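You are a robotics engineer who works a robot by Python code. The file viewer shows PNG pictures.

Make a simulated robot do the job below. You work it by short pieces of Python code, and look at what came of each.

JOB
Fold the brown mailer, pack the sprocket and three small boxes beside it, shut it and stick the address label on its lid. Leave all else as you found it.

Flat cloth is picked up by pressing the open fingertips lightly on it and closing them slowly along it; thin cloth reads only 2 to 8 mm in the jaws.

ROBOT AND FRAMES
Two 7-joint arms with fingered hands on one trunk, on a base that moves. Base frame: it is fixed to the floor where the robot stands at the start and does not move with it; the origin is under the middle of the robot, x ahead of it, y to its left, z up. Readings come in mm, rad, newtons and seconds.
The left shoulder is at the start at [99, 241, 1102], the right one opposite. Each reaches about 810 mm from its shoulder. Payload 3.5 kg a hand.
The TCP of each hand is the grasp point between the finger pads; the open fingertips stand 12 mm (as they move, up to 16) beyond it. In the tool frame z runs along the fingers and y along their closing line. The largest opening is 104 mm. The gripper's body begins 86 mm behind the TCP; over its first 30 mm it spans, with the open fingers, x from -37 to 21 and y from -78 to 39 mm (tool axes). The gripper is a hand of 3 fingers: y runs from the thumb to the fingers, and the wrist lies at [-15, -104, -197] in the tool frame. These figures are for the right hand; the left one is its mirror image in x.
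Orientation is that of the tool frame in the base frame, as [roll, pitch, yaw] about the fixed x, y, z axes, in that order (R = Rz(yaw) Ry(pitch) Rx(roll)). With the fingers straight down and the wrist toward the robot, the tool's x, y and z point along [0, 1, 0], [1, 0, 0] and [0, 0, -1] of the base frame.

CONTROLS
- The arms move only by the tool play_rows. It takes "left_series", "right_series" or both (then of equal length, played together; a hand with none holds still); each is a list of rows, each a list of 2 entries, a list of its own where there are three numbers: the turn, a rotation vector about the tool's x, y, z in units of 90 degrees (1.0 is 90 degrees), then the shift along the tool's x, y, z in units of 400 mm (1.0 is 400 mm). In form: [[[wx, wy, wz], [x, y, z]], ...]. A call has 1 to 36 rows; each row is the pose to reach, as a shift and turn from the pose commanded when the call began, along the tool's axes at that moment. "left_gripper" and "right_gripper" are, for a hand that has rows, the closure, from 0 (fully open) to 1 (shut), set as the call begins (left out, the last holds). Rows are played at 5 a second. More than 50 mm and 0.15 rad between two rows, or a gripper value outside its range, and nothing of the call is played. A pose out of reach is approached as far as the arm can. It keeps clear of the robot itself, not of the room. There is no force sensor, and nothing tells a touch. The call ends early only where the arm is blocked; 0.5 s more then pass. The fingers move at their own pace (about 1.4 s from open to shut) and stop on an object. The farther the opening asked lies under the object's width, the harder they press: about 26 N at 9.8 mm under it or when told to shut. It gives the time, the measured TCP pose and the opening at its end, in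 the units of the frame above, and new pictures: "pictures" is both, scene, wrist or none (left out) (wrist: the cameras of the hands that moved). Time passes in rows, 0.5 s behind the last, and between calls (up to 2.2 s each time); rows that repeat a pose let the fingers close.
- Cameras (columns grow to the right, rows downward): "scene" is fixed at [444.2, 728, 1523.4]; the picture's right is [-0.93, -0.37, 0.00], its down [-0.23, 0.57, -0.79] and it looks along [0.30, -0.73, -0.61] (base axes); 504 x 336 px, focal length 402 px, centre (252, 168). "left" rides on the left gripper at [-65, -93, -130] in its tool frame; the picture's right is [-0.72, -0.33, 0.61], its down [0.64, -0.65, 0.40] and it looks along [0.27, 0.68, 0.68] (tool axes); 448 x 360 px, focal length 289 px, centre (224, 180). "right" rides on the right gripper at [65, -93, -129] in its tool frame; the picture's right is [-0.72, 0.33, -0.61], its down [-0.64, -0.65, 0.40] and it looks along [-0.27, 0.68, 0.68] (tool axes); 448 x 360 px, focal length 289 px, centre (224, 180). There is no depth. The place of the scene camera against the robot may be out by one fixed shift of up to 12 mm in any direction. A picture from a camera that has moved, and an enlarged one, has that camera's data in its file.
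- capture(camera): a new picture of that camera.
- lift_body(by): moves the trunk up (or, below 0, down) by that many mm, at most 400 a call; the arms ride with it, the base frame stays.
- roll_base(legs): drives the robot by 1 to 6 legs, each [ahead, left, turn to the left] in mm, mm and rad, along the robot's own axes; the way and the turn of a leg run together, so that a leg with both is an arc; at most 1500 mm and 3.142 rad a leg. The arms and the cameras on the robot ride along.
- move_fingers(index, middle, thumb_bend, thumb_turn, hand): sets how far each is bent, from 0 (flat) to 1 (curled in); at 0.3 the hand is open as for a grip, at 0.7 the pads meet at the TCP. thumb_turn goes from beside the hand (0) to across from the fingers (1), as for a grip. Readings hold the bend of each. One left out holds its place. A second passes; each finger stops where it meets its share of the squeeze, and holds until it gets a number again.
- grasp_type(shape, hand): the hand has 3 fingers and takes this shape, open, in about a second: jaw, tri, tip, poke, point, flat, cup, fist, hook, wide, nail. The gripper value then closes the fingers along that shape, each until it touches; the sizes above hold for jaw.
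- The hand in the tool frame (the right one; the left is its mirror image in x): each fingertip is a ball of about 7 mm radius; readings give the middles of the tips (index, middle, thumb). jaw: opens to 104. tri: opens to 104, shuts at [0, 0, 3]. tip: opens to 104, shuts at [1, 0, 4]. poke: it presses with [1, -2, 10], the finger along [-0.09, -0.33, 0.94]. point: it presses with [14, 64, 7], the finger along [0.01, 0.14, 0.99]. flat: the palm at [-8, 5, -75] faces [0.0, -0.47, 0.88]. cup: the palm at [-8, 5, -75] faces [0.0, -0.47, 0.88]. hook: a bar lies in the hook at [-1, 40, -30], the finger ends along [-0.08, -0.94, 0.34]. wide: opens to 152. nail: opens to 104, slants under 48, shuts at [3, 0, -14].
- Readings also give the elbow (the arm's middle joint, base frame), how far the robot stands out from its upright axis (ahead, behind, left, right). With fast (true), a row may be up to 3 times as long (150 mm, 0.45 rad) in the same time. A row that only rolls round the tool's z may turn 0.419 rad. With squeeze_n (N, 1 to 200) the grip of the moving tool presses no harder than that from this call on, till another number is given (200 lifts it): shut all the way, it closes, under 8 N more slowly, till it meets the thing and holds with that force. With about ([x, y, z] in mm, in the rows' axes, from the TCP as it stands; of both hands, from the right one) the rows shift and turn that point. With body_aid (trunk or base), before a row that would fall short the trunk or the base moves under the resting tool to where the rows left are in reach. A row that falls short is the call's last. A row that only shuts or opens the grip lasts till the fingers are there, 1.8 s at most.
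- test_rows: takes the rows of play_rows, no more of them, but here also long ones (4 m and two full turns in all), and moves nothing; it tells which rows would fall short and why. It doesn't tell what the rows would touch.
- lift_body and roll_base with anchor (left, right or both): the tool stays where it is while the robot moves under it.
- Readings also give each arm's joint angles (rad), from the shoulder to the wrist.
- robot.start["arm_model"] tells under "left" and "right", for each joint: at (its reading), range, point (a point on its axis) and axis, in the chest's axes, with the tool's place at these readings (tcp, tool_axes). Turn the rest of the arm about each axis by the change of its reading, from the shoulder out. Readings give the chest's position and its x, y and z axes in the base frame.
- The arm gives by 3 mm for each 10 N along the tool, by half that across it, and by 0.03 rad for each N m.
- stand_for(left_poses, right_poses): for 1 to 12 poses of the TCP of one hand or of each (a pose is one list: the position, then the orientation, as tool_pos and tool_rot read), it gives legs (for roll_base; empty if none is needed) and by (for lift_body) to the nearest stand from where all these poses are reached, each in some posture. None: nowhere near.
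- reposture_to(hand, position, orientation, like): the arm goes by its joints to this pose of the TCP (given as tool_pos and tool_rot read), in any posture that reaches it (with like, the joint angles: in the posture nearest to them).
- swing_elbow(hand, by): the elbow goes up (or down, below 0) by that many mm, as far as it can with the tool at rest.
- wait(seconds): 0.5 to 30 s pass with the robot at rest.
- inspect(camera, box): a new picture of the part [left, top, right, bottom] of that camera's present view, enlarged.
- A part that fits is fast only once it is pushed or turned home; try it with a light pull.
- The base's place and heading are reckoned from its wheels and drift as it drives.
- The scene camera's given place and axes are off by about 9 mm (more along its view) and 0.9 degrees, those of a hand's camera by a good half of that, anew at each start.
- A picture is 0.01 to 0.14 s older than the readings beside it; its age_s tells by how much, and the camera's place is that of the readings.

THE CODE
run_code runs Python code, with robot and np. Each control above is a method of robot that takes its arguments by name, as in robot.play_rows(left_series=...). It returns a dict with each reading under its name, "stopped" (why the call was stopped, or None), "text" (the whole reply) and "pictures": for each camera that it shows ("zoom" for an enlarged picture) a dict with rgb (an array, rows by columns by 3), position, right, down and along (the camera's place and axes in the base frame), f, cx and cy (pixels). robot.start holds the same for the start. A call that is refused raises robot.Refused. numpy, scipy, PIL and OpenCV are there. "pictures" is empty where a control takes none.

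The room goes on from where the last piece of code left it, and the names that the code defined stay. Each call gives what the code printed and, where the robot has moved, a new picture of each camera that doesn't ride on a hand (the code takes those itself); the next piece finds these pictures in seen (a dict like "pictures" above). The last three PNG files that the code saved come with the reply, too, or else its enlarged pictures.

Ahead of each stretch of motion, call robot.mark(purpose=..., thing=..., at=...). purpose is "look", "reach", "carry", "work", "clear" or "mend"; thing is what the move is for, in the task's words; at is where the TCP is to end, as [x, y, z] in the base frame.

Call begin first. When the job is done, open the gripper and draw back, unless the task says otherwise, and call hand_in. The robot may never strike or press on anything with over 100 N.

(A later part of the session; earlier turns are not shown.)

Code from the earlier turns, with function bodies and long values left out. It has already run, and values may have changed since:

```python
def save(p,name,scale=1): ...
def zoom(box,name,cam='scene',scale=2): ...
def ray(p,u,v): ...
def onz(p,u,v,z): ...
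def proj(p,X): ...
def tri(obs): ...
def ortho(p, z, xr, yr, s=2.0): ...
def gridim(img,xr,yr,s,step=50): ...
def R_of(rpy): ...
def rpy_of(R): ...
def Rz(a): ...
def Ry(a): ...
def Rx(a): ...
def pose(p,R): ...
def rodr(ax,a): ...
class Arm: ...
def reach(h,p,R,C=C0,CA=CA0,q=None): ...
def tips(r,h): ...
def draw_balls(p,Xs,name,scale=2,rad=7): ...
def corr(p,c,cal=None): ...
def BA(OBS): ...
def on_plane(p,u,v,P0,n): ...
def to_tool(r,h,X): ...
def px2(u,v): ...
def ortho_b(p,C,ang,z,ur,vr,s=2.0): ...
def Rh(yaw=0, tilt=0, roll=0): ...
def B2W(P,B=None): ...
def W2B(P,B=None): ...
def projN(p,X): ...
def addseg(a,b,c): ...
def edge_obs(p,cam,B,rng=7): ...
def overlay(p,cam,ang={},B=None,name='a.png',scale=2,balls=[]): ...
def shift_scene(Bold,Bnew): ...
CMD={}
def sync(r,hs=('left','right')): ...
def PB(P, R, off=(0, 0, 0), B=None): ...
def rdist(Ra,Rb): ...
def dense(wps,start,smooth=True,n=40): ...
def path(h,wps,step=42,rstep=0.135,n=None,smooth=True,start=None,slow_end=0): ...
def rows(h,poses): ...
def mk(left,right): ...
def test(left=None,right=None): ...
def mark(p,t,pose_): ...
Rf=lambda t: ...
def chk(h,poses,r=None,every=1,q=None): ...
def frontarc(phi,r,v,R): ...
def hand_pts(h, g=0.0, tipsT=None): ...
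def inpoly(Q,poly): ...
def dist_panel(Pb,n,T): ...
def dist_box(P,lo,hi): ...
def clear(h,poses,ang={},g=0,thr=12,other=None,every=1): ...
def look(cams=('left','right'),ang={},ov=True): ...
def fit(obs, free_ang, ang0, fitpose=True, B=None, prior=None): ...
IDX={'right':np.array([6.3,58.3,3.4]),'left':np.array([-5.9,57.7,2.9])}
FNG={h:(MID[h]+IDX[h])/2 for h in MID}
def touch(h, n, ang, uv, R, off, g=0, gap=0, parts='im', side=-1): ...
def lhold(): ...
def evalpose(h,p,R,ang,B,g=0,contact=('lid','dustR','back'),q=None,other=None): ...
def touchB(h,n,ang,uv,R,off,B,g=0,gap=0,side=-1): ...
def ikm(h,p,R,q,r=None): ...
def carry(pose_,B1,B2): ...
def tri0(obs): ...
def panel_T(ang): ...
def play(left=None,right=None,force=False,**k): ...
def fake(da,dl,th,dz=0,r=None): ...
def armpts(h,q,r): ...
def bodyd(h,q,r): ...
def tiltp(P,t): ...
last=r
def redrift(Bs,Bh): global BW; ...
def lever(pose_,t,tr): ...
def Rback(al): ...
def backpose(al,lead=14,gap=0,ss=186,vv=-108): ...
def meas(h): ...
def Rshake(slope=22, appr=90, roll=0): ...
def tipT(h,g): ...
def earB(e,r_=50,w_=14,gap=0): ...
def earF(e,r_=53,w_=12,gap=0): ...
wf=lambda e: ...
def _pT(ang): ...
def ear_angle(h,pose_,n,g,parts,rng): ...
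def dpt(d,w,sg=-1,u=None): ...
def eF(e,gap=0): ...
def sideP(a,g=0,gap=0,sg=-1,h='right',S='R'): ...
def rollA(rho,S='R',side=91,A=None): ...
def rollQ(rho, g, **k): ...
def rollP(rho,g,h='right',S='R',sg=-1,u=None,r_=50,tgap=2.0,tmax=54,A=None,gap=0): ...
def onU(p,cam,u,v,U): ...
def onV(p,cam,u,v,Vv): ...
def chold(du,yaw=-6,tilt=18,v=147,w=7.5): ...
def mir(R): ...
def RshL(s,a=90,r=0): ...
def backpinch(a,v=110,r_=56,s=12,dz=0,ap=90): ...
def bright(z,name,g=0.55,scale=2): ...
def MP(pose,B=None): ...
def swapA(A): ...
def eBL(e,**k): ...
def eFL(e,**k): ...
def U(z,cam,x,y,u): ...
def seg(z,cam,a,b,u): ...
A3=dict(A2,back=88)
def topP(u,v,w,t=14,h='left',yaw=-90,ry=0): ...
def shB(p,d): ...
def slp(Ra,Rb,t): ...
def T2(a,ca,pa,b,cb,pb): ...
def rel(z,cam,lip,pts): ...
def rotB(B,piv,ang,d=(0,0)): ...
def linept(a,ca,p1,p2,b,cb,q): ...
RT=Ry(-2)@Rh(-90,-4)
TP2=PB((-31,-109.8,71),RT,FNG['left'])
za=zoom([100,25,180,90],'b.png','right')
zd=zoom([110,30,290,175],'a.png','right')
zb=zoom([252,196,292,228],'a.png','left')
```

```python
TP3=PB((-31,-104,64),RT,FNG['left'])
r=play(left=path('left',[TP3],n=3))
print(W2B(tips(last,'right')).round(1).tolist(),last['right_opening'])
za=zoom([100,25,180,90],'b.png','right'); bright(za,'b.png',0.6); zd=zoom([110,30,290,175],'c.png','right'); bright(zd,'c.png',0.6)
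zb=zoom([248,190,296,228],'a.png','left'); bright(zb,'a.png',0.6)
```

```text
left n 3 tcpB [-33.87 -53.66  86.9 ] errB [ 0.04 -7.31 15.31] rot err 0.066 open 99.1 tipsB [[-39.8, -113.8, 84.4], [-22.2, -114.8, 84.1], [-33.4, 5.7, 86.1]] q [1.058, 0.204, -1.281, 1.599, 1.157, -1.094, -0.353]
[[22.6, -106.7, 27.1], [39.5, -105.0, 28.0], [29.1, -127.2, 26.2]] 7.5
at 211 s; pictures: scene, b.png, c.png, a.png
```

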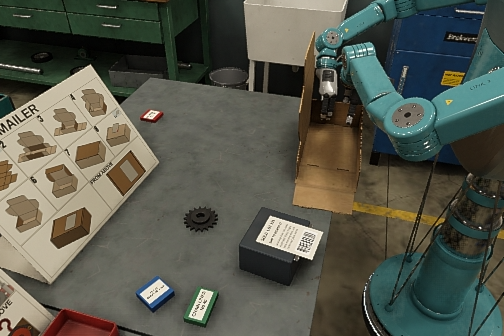

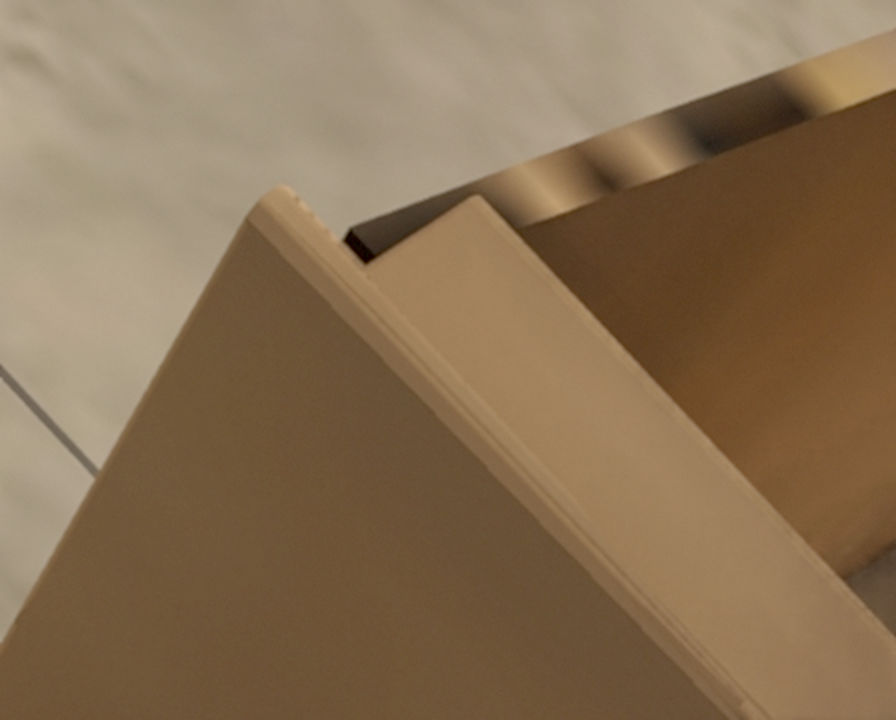

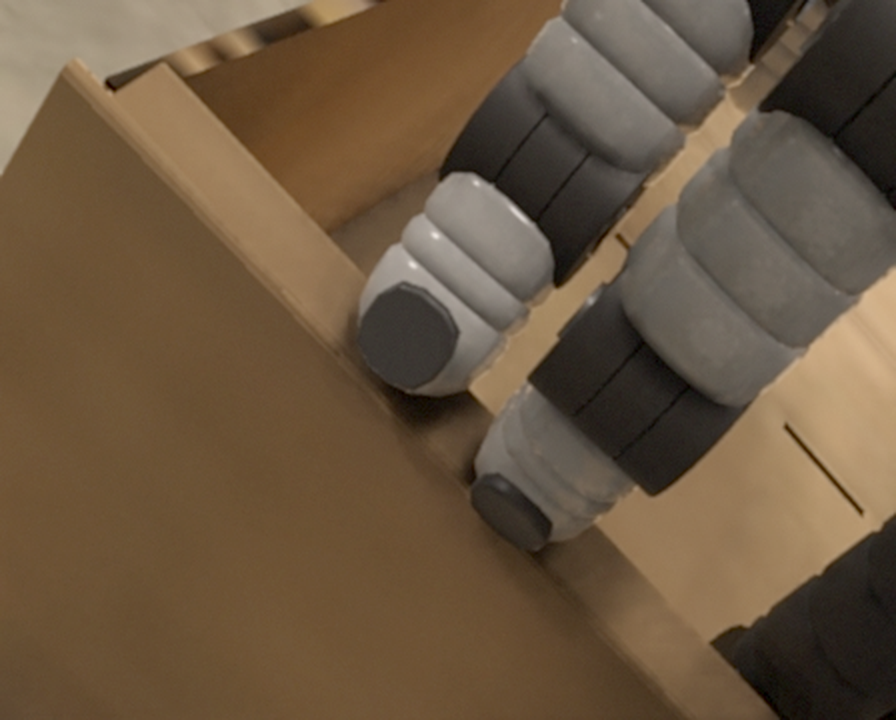

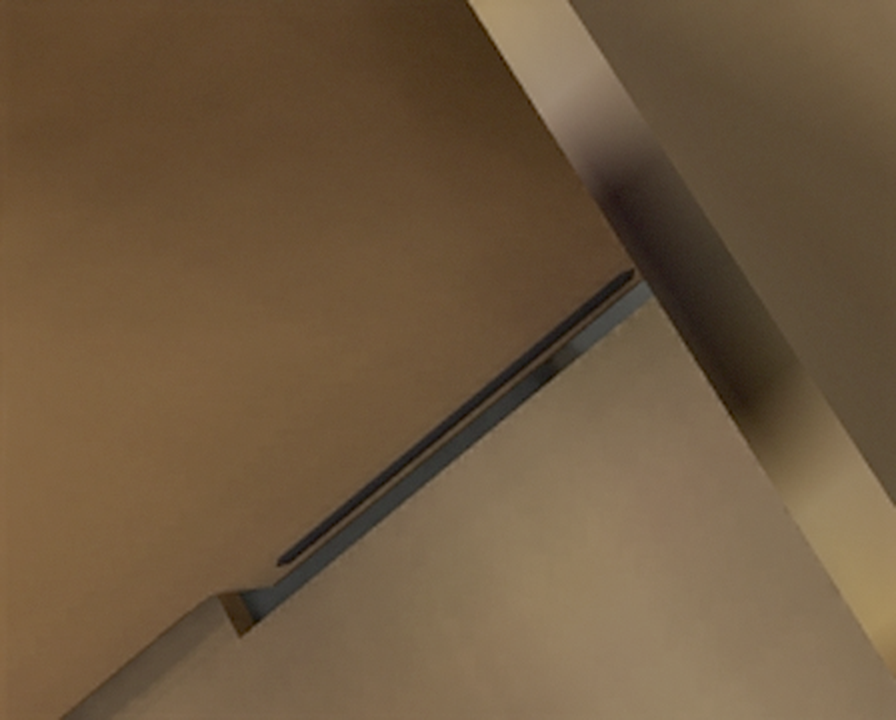

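```python
V=look(('left','right'),A3,ov=False); zb=zoom([170,130,330,260],'c.png','left'); bright(zb,'c.png',0.6)
```

```text
at 211 s; pictures: a.png, b.png, c.png
```

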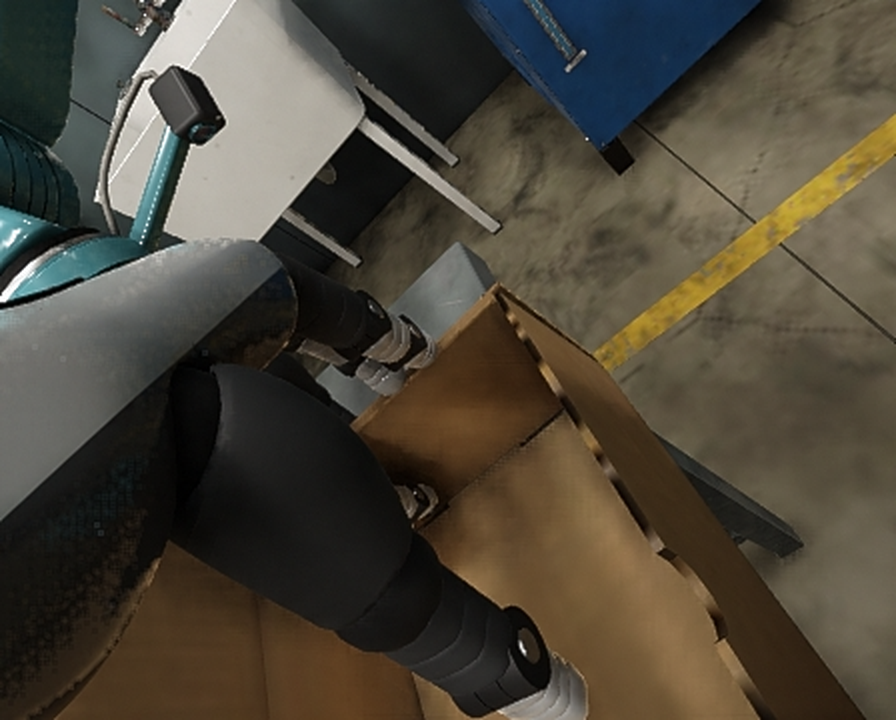

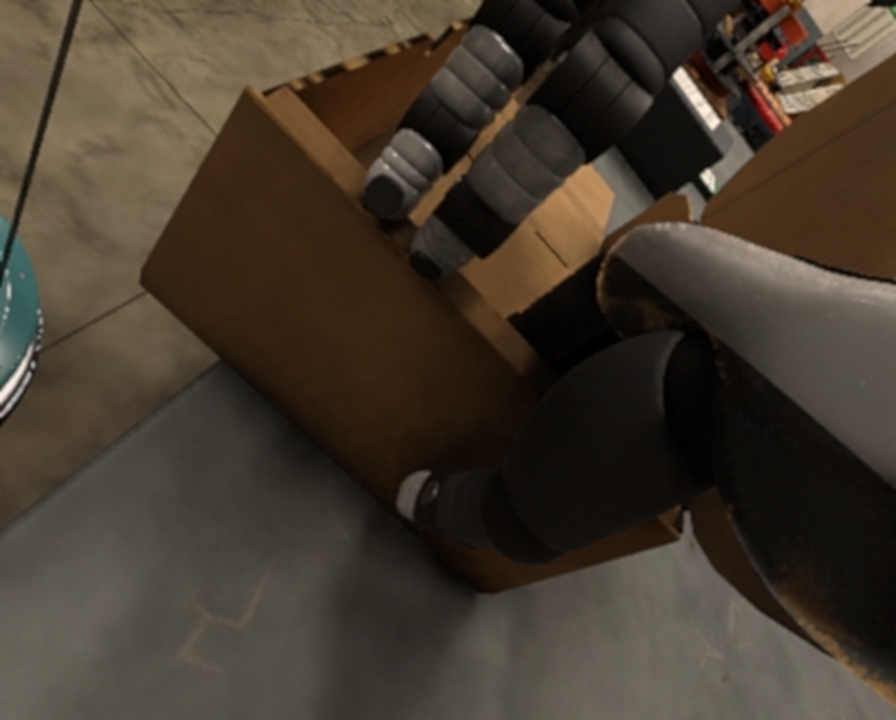

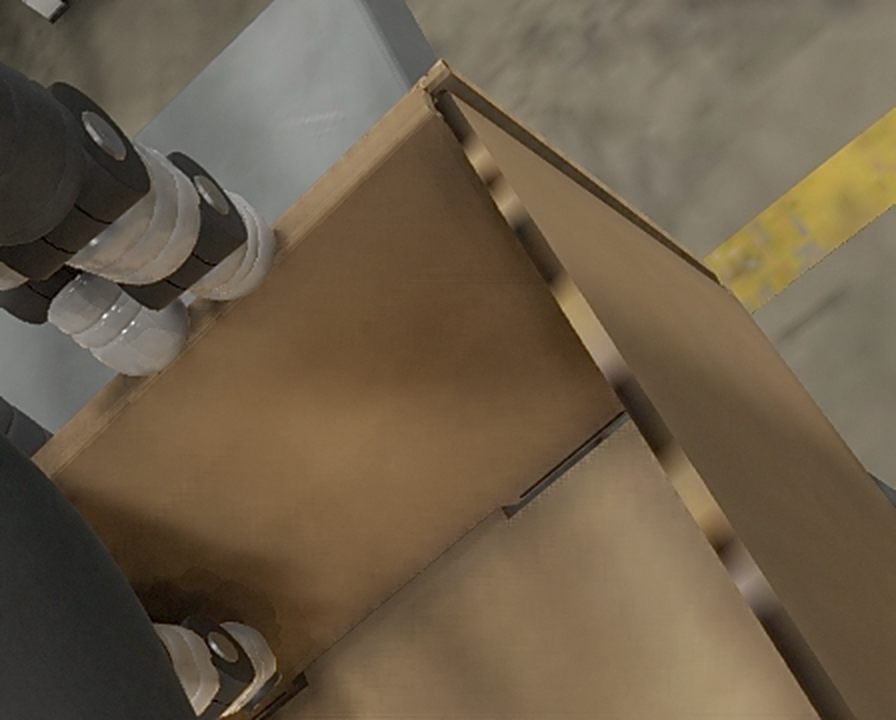

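```python
ze=zoom([232,132,272,164],'a.png','left'); bright(ze,'a.png',0.6)
pr=V['right']; pl2=V['left']
obs=[(zb,'left',508,518,'base',(-24,-109.4)),(zb,'left',307,685,'base',(24,-109.4)),(zb,'left',724,287,'sideR',(-77.5,-119,-1.3)),(zb,'left',442,62,'sideR',(-77.5,-196,-1.3)),
(zb,'left',444,92,'front',(-153,-115,-1.35)),(zb,'left',830,718,'front',((-153,-115,-1.35),(-153,0,-1.35))),(pl2,'left',414,675,'back',((76,-115),(76,115))),(pl2,'left',262,650,'back',((153,-115),(153,115))),
(pr,'right',139,281,'sideR',(-77.5,-119,-2.7)),(pr,'right',486,593,'sideR',(77.5,-119,-2.7)),(pr,'right',250,86,'sideR',(-77.5,-196,-2)),(pr,'right',681,538,'sideR',(77.5,-196,-2.7)),(pr,'right',566,265,'base',(56,111.5))]
Bx,Af=fit(obs,['sideR','front','back'],A3); overlay(pl2,'left',Af,Bx,'b.png'); overlay(pr,'right',Af,Bx,'c.png')
```

```text
B [ 583.97 -250.47    8.66  852.8 ] in table frame [-87.04 -62.54   0.  ] 3.1864324426444517 {'sideR': 90.1, 'front': 90.9, 'back': 86.3} res [-1.31  0.9  -0.19 -0.07 -0.93 -0.4   0.15  1.7   0.03  1.74  0.74  0.32 -0.   -0.9  -1.16 -0.4   0.47 -0.99 -0.23 -0.7   0.17  2.01 -0.93]
at 211 s; pictures: a.png, b.png, c.png
```

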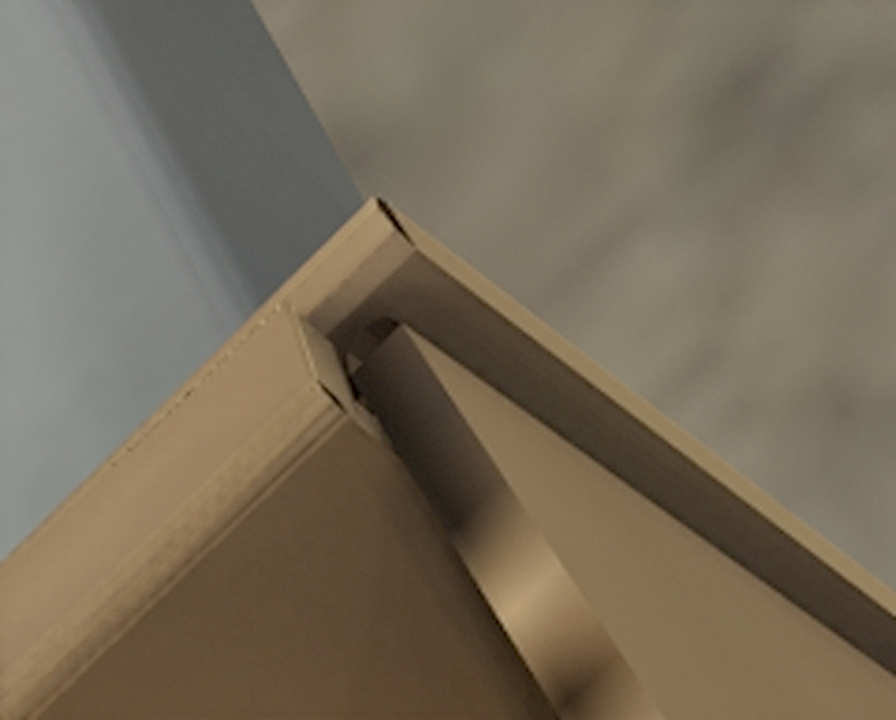

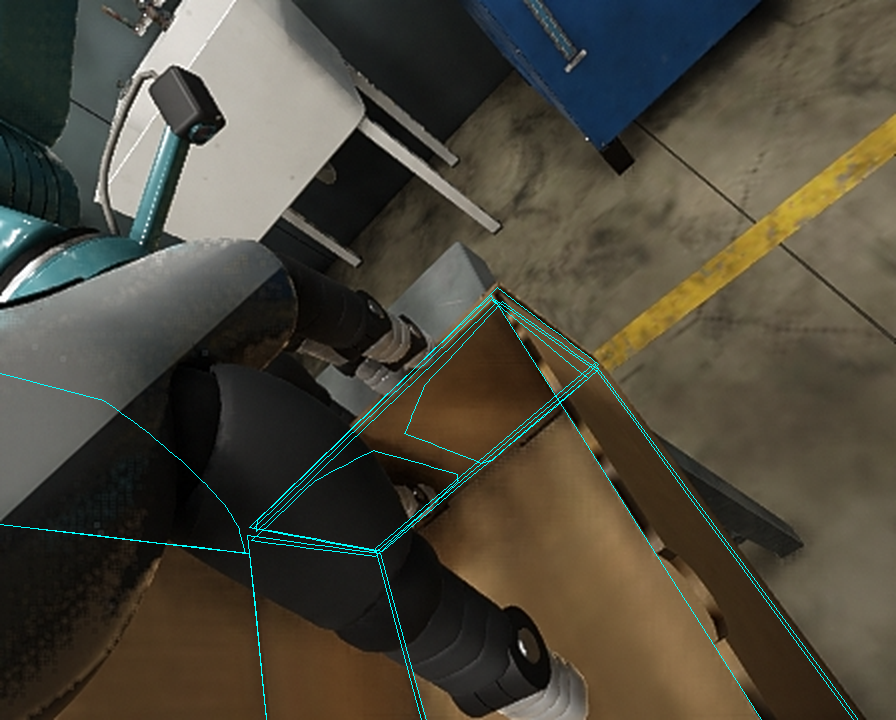

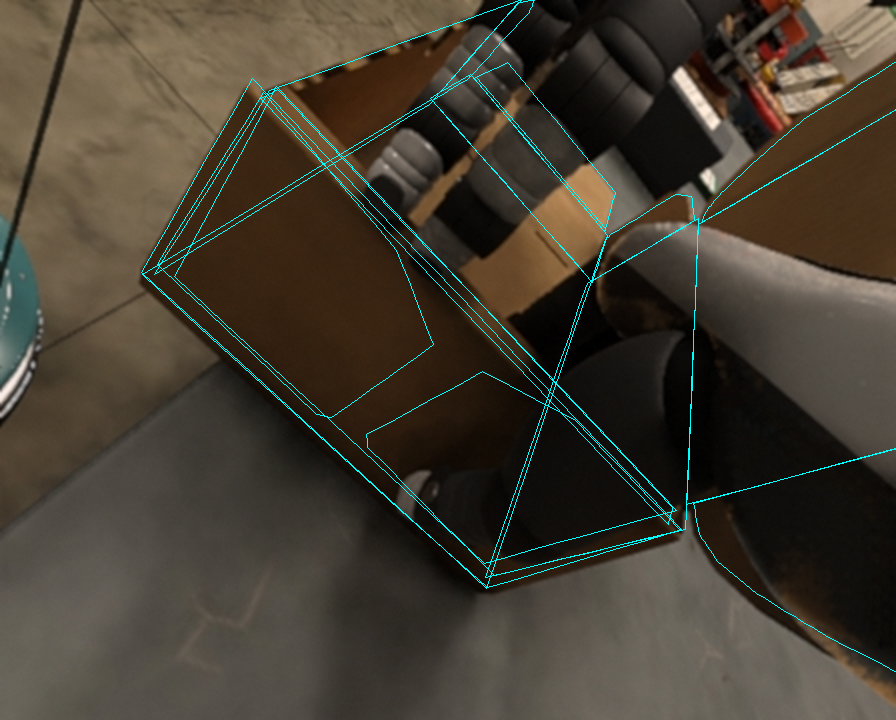

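```python
BOX=Bx.copy(); A3=dict(Af)
ps=robot.capture(camera='scene')['pictures']['scene']; c=corr(ps,'scene')
q=proj(c,B2W((0,111,0))); print(q); z=zoom([int(q[0]-32),int(q[1]-14),int(q[0]+32),int(q[1]+14)],'a.png'); bright(z,'a.png',0.6)
q=proj(c,B2W((0,278,0))); print(q); z=zoom([int(q[0]-36),int(q[1]-14),int(q[0]+36),int(q[1]+14)],'b.png'); bright(z,'b.png',0.6)
z=zoom([255,105,295,140],'c.png','right'); bright(z,'c.png',0.6)
```

```text
[328.49 167.72]
[322.98 209.84]
at 211 s; pictures: a.png, b.png, c.png
```

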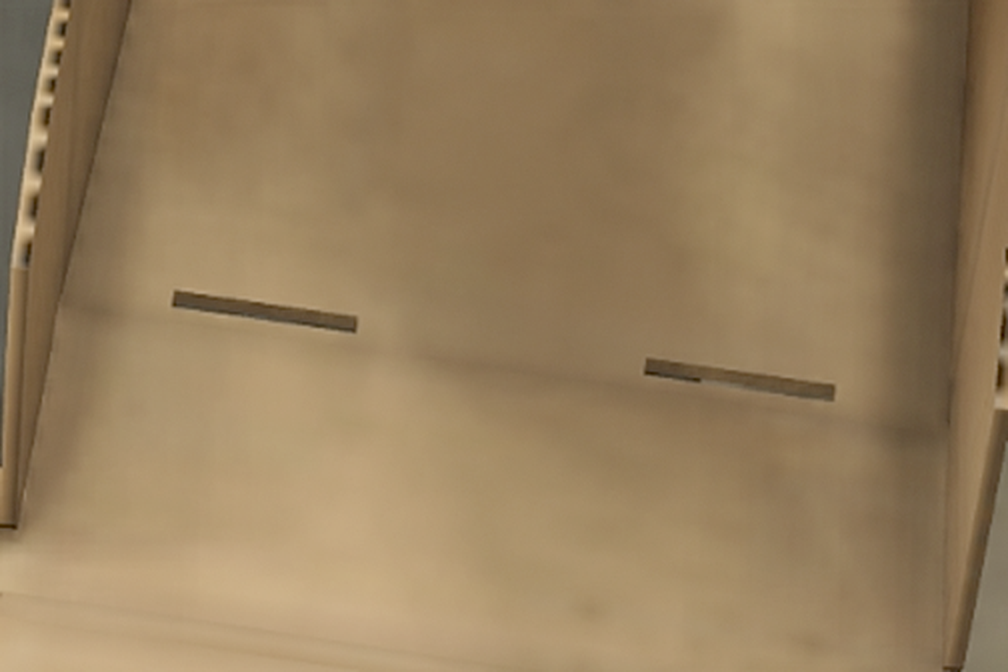

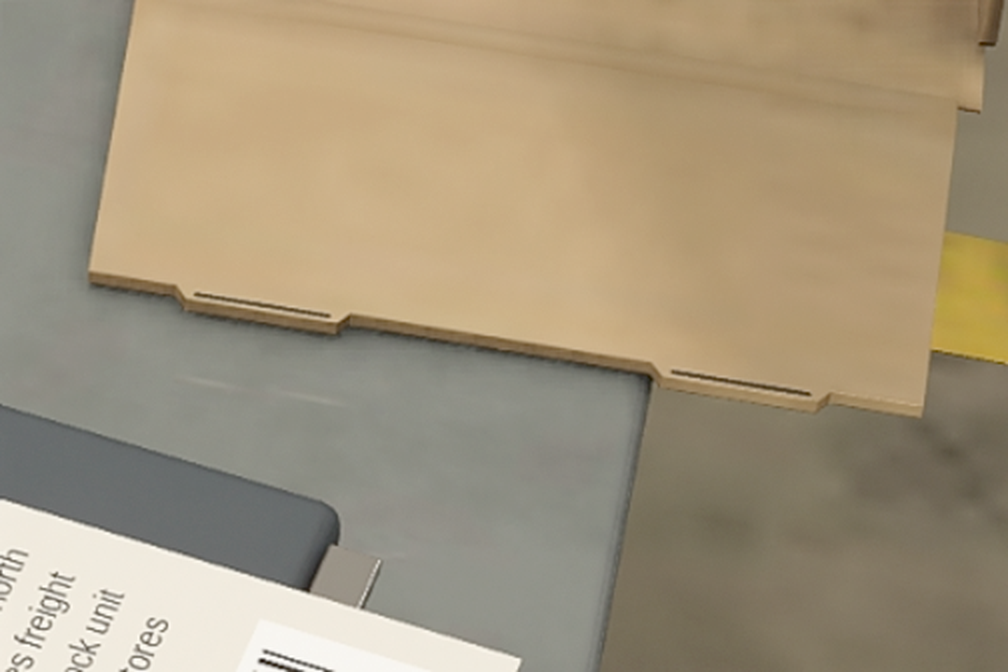

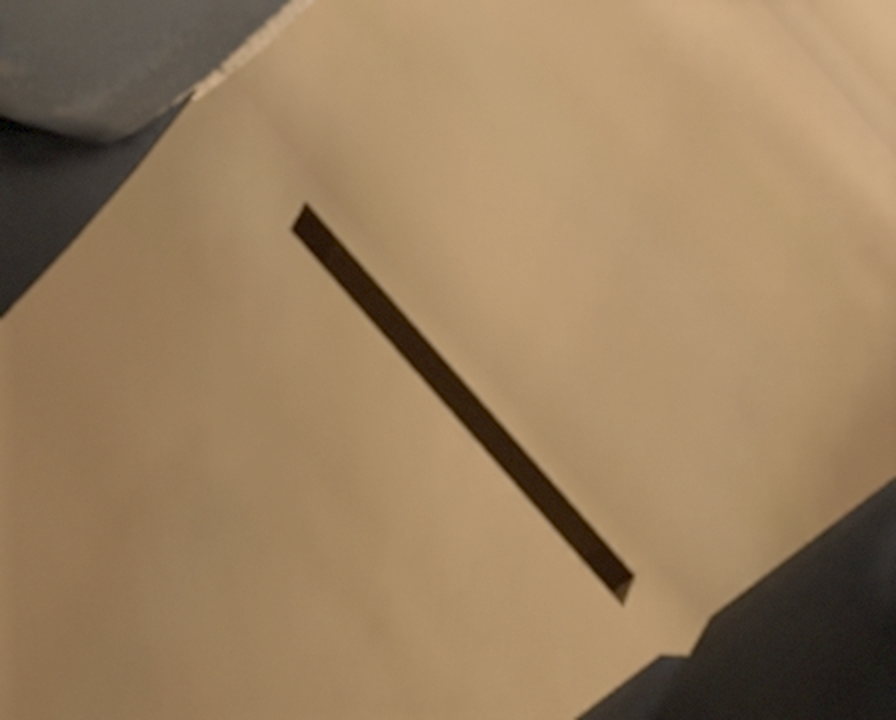

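```python
RN=Ry(1)@Rh(-90,0)
NUD=PB((-72.5,-88,62),RN,IDX['left'] if isinstance(IDX,dict) else IDX)
w1=PB((-33,-108,89),RT,FNG['left']); w2=PB((-44,-93,86),RN,FNG['left']); w3=PB((-54,-88,64),RN,FNG['left'])
lp=path('left',[w1,w2,w3],step=25,smooth=True)+path('left',[NUD],start=w3,n=2)
clear('left',lp,A3,g=0,thr=6,other=([CMD['right']],0.9))
mark('mend','brown mailer: front wall',NUD)
r=play(left=lp)
print(W2B(tips(last,'right')).round(1).tolist(),last['right_opening'])
za=zoom([100,25,180,90],'b.png','right'); bright(za,'b.png',0.6); V=look(('left',),A3)
```

```text
l 0 ['stripR/i 3', 'rollR/i 4']
l 2 ['front/i 3']
l 3 ['front/i -2']
l 4 ['front/i -7']
left n 5 tcpB [-66.73 -31.24  67.1 ] errB [-0.18 -0.94  2.3 ] rot err 0.002 open 96.8 tipsB [[-73.0, -89.5, 64.1], [-55.8, -90.3, 62.8], [-66.6, 28.2, 65.0]] q [0.986, 0.291, -1.281, 1.691, 1.185, -1.093, -0.367]
[[21.0, -107.6, 27.2], [37.8, -107.2, 27.6], [27.9, -127.9, 26.3]] 6.2
at 213 s; pictures: scene, b.png, a.png
```

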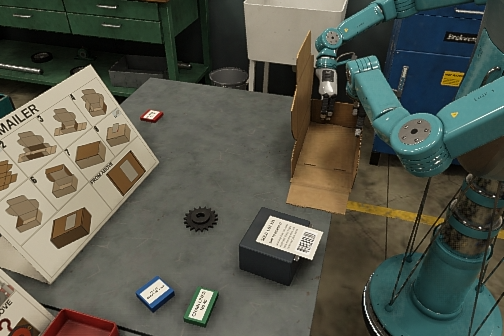

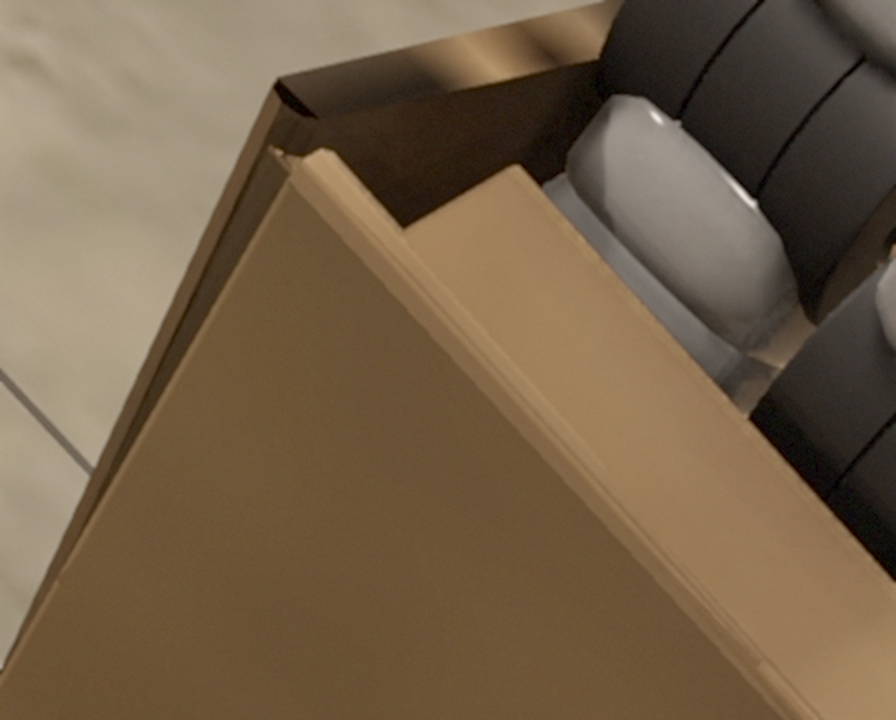

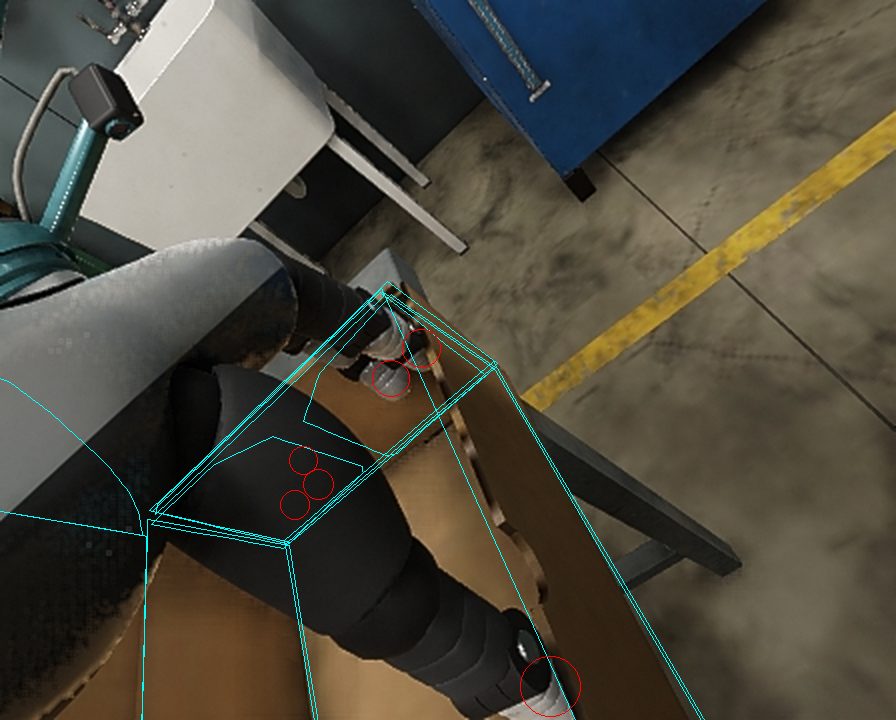

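```python
TPa=PB((-30,-108.5,92),RT,FNG['left'])
lp=path('left',[PB((-52,-90,80),RN,FNG['left']),PB((-40,-98,93),RT,FNG['left']),TPa],step=25)
mark('reach','brown mailer: top of right wall',TPa)
r=play(left=lp)
print(W2B(tips(last,'right')).round(1).tolist(),last['right_opening'])
V=look(('left','right'),A3,ov=False); zb=zoom([170,130,330,260],'c.png','left'); bright(zb,'c.png',0.6); zd=zoom([110,30,290,175],'a.png','right'); bright(zd,'a.png',0.6)
```

```text
left n 3 tcpB [-32.74 -51.79 101.1 ] errB [ 0.18 -0.95  1.51] rot err 0.004 open 96.8 tipsB [[-37.7, -110.4, 94.1], [-21.5, -110.4, 93.2], [-32.6, 7.6, 103.1]] q [1.105, 0.175, -1.271, 1.576, 1.19, -1.185, -0.351]
[[21.2, -107.7, 27.2], [37.9, -107.4, 27.6], [28.0, -128.1, 26.3]] 6.2
at 217 s; pictures: scene, b.png, c.png, a.png
```

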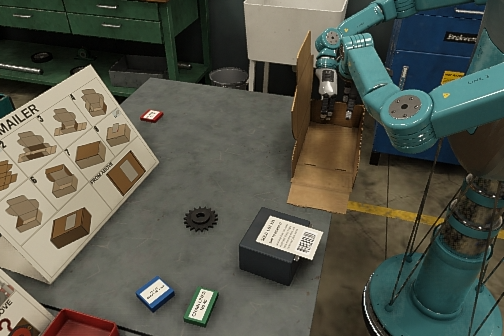

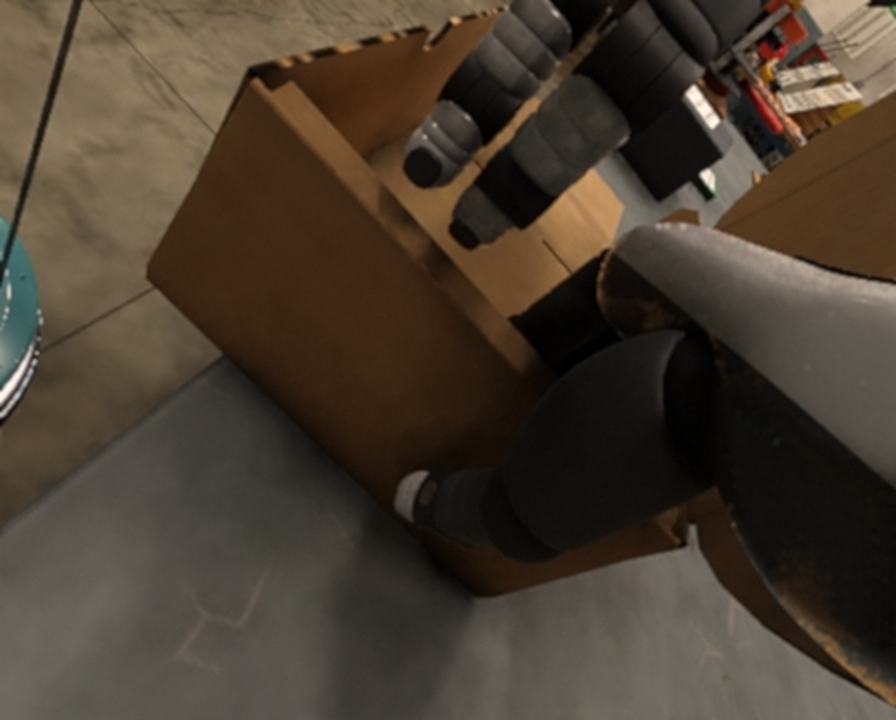

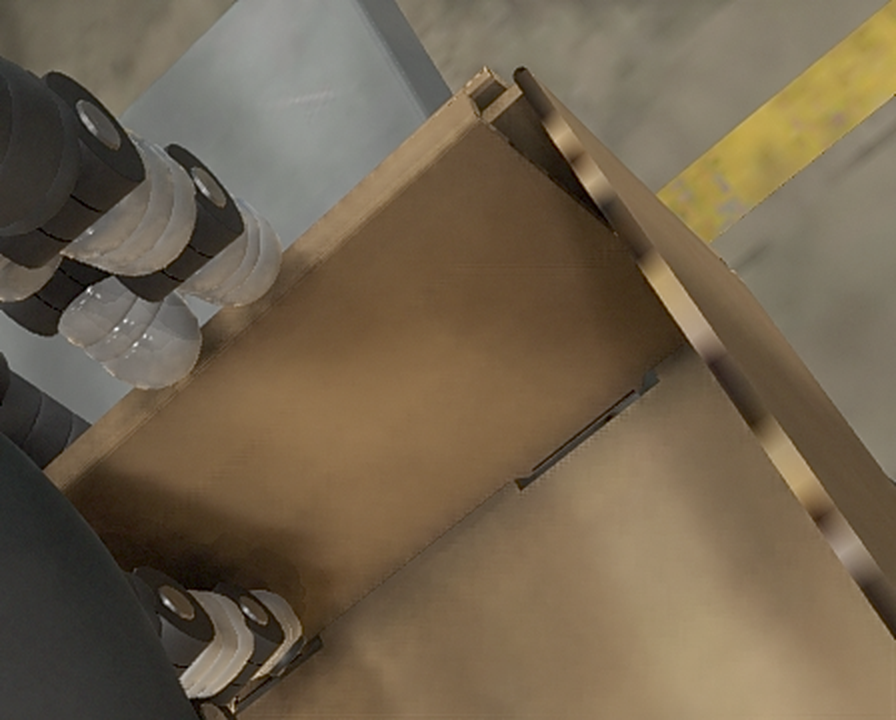

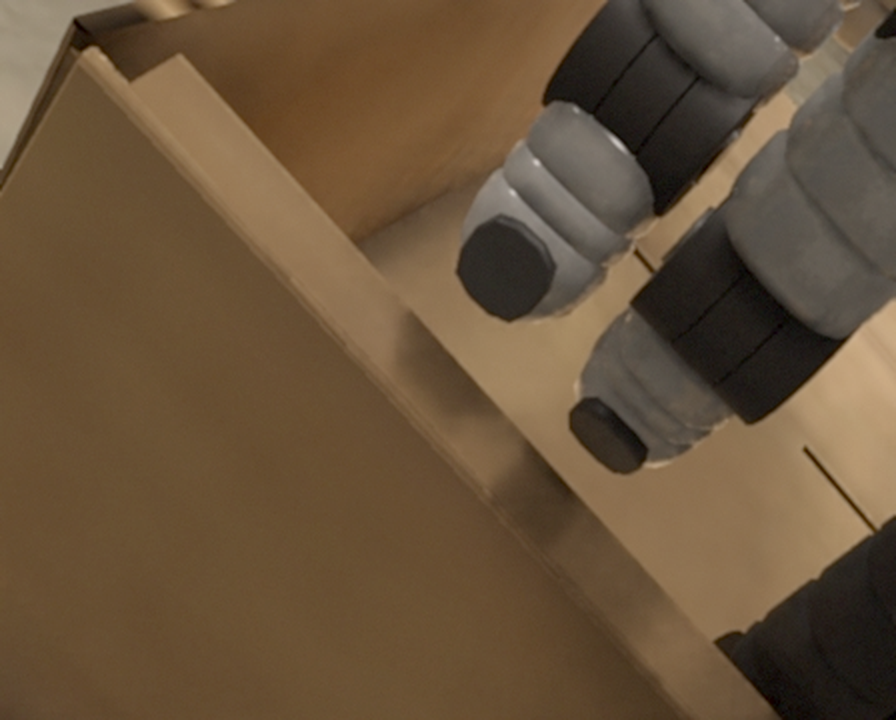

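```python
rr=[W2B(linept(zd,'right',(181,56),(718,645),zb,'left',q)) for q in ((472,103),(300,270),(62,486))]; print(rr)
vr=np.interp(-30,[x[0] for x in rr],[x[1] for x in rr]); print(vr)
TPb=PB((-30,vr+4,84),RT,FNG['left']); TP2=PB((-30,vr+7,69),RT,FNG['left'])
mark('work','brown mailer: top of right wall',TP2)
r=play(left=[TPb]+path('left',[TP2],start=TPb,n=3))
print(W2B(tips(last,'right')).round(1).tolist(),last['right_opening'])
za=zoom([105,25,185,90],'b.png','right'); bright(za,'b.png',0.6); zd=zoom([110,30,290,175],'c.png','right'); bright(zd,'c.png',0.6)
zb=zoom([250,186,302,228],'a.png','left'); bright(zb,'a.png',0.6)
```

```text
[array([ -74.59, -111.82,   79.29]), array([ -40.69, -111.92,   78.73]), array([  10.35, -113.48,   78.76])]
-112.2453348955803
left n 4 tcpB [-32.34 -49.83  85.1 ] errB [ 0.58 -2.24  8.51] rot err 0.038 open 99.1 tipsB [[-38.6, -114.5, 82.2], [-21.8, -109.8, 79.8], [-32.2, 9.6, 84.9]] q [1.063, 0.194, -1.271, 1.566, 1.182, -1.127, -0.393]
[[19.9, -108.9, 26.7], [37.5, -107.7, 27.3], [28.8, -128.7, 26.3]] 5.7
at 219 s; pictures: scene, b.png, c.png, a.png
```

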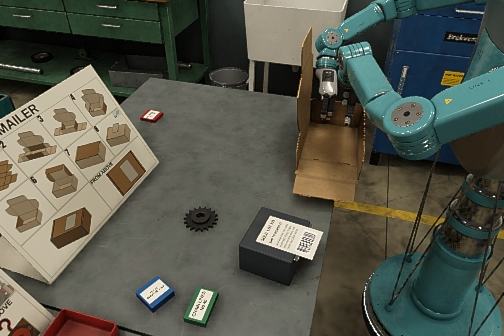

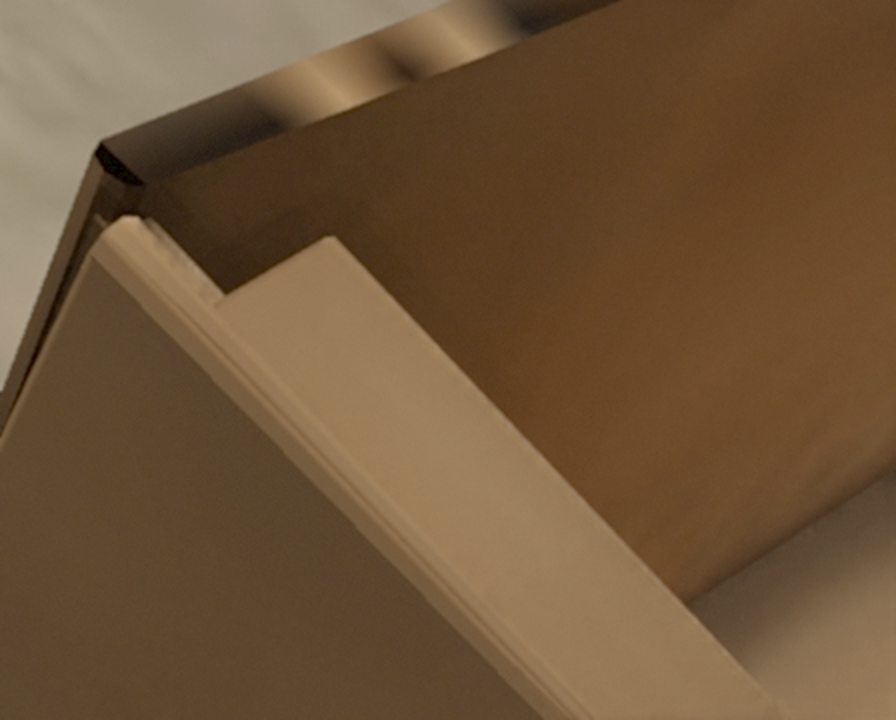

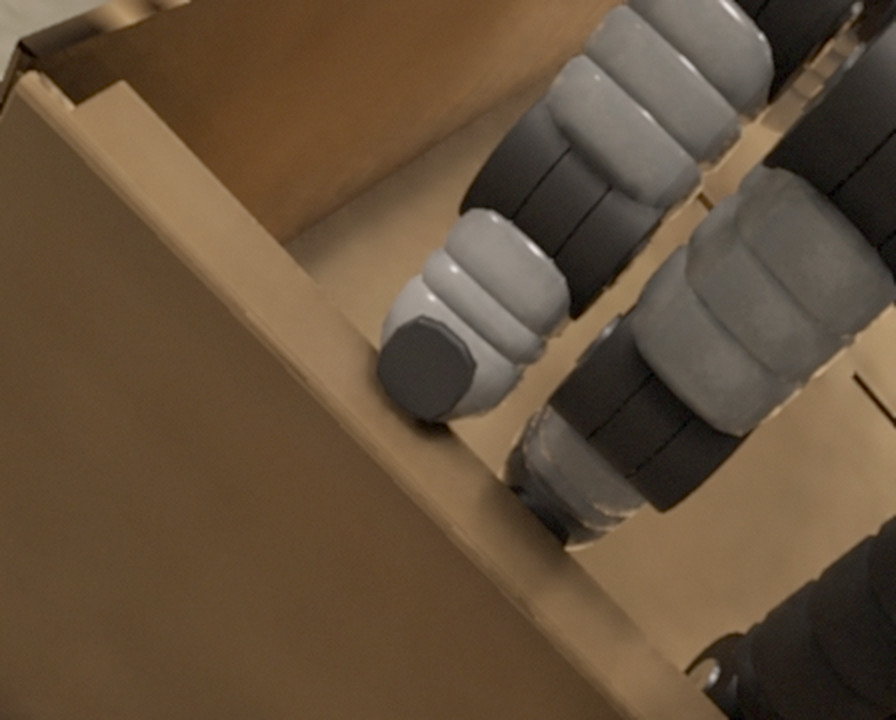

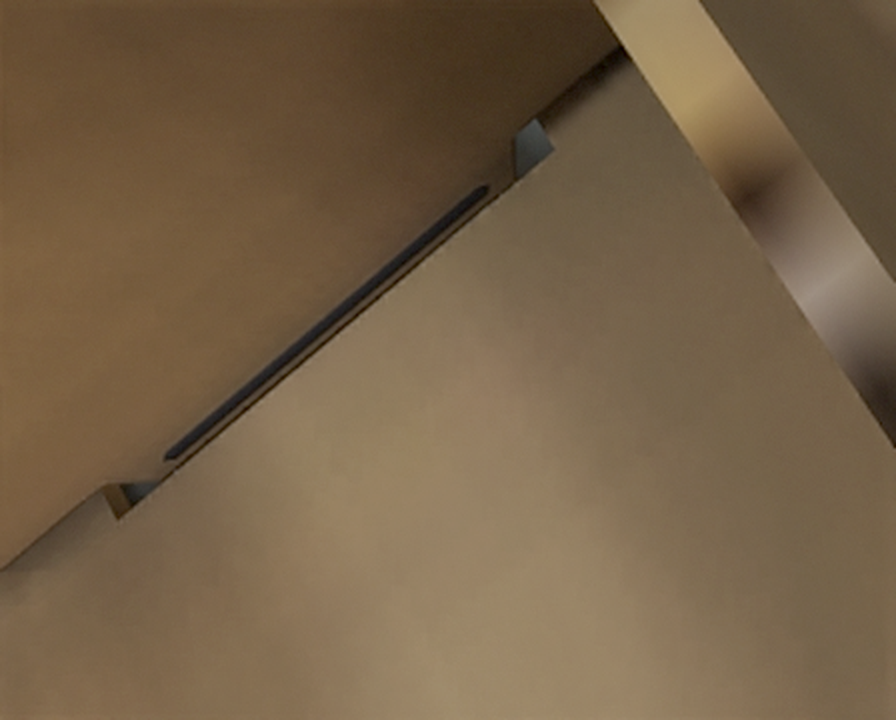

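```python
V=look(('left','right'),A3,ov=False); zc=zoom([170,130,330,260],'c.png','left'); bright(zc,'c.png',0.6)
o3=rel(zb,'left',[(119,520),(554,149)],{'sh':(103,485),'sh2':(515,137),'bead':(172,455),'bead2':(483,190),'tip':(165,480),'tip2':(513,181)})
seg(za,'right',(219,303),(330,236),-73.5); seg(za,'right',(0,440),(93,250),-77.5)
```

```text
sh dv = 2.44 - 0.68 w u -26.1
  sh2 dv = 2.19 - 0.68 w u -56.4
  bead dv = 0.98 - 0.67 w u -30.4
  bead2 dv = 0.95 - 0.67 w u -53.3
  tip dv = 0.04 - 0.67 w u -29.3
  tip2 dv = 0.14 - 0.67 w u -54.9
 lip [[-25.8, -109.4, 0.0], [-57.7, -109.2, 0.0]]
[-121.2   72.9] [-115.    74.7] len 6.4 ang 73.7
[-122.9   61.3] [-123.7   72.2] len 10.9 ang -4.5
at 219 s; pictures: a.png, b.png, c.png
```

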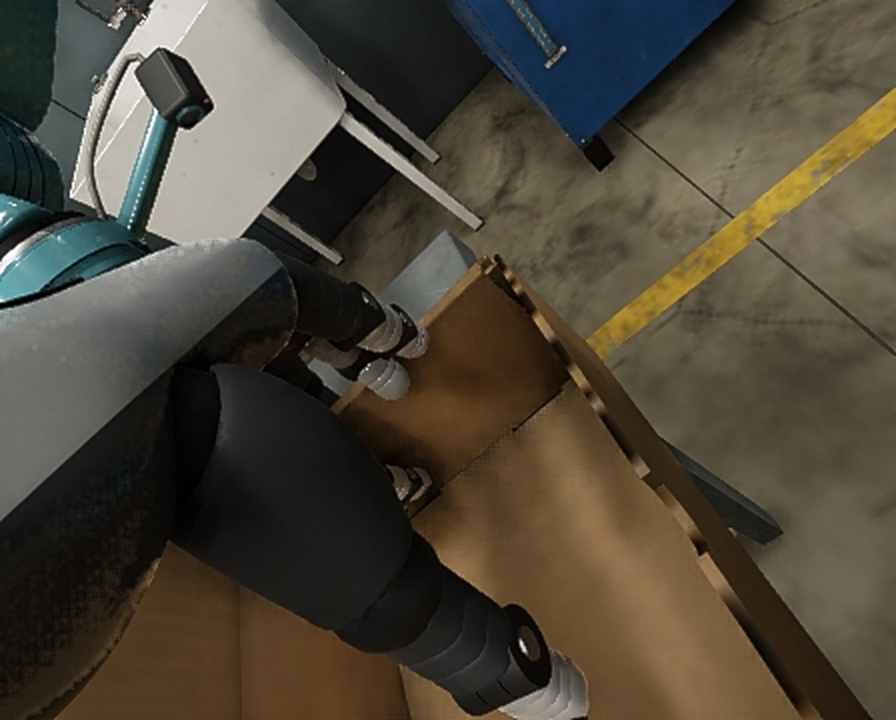

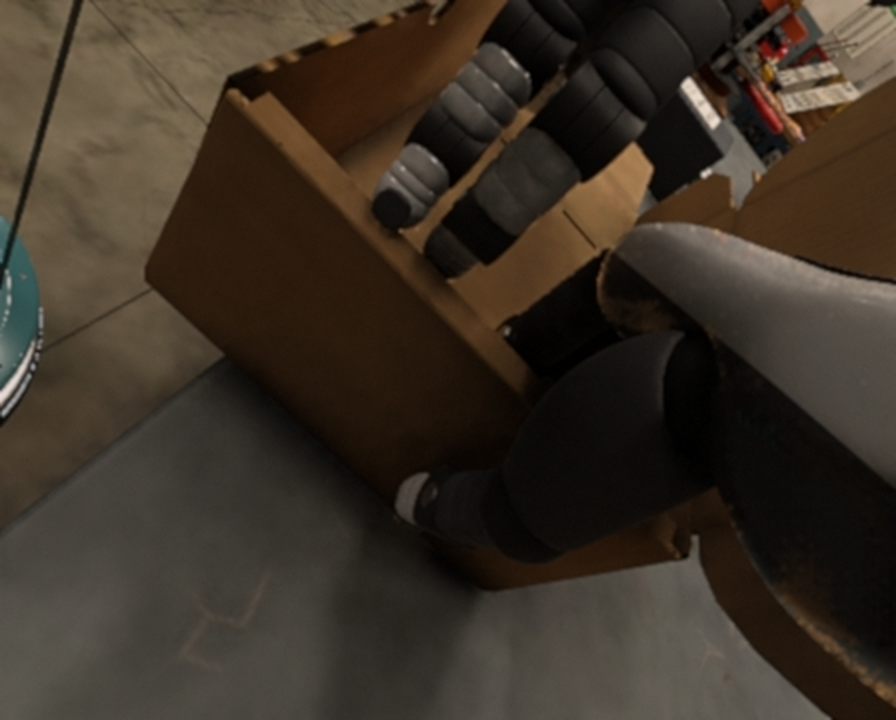

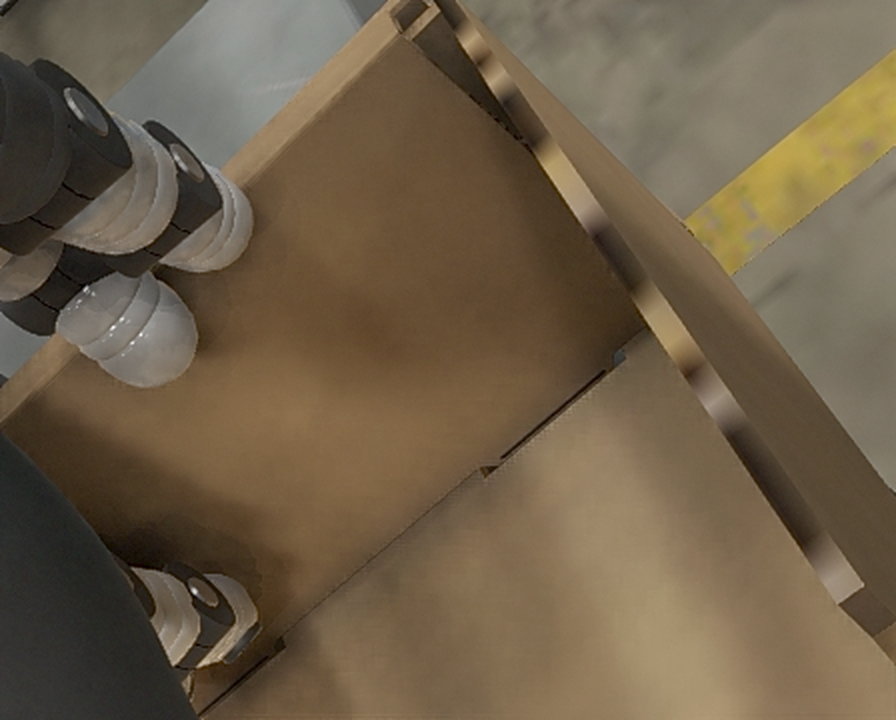

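```python
TPa=PB((-30,-111,91),RT,FNG['left'])
lp=[PB((-30,-104.5,75),RT,FNG['left']),PB((-30,-104,82),RT,FNG['left']),PB((-30,-106,89),RT,FNG['left']),TPa]
mark('mend','brown mailer: top of right wall',TPa)
r=play(left=lp)
print(W2B(tips(last,'right')).round(1).tolist(),last['right_opening'])
V=look(('left','right'),A3,ov=False); zb=zoom([170,130,330,260],'c.png','left'); bright(zb,'c.png',0.6); zd=zoom([110,30,290,175],'a.png','right'); bright(zd,'a.png',0.6)
```

```text
left n 4 tcpB [-32.96 -53.28 100.5 ] errB [-0.05  0.07  1.91] rot err 0.005 open 97.7 tipsB [[-38.8, -111.4, 93.9], [-22.3, -111.8, 92.6], [-32.8, 6.4, 102.6]] q [1.103, 0.169, -1.269, 1.571, 1.183, -1.185, -0.353]
[[22.8, -108.4, 24.3], [38.5, -107.0, 25.3], [28.1, -129.3, 24.9]] 5.7
at 223 s; pictures: scene, b.png, c.png, a.png
```

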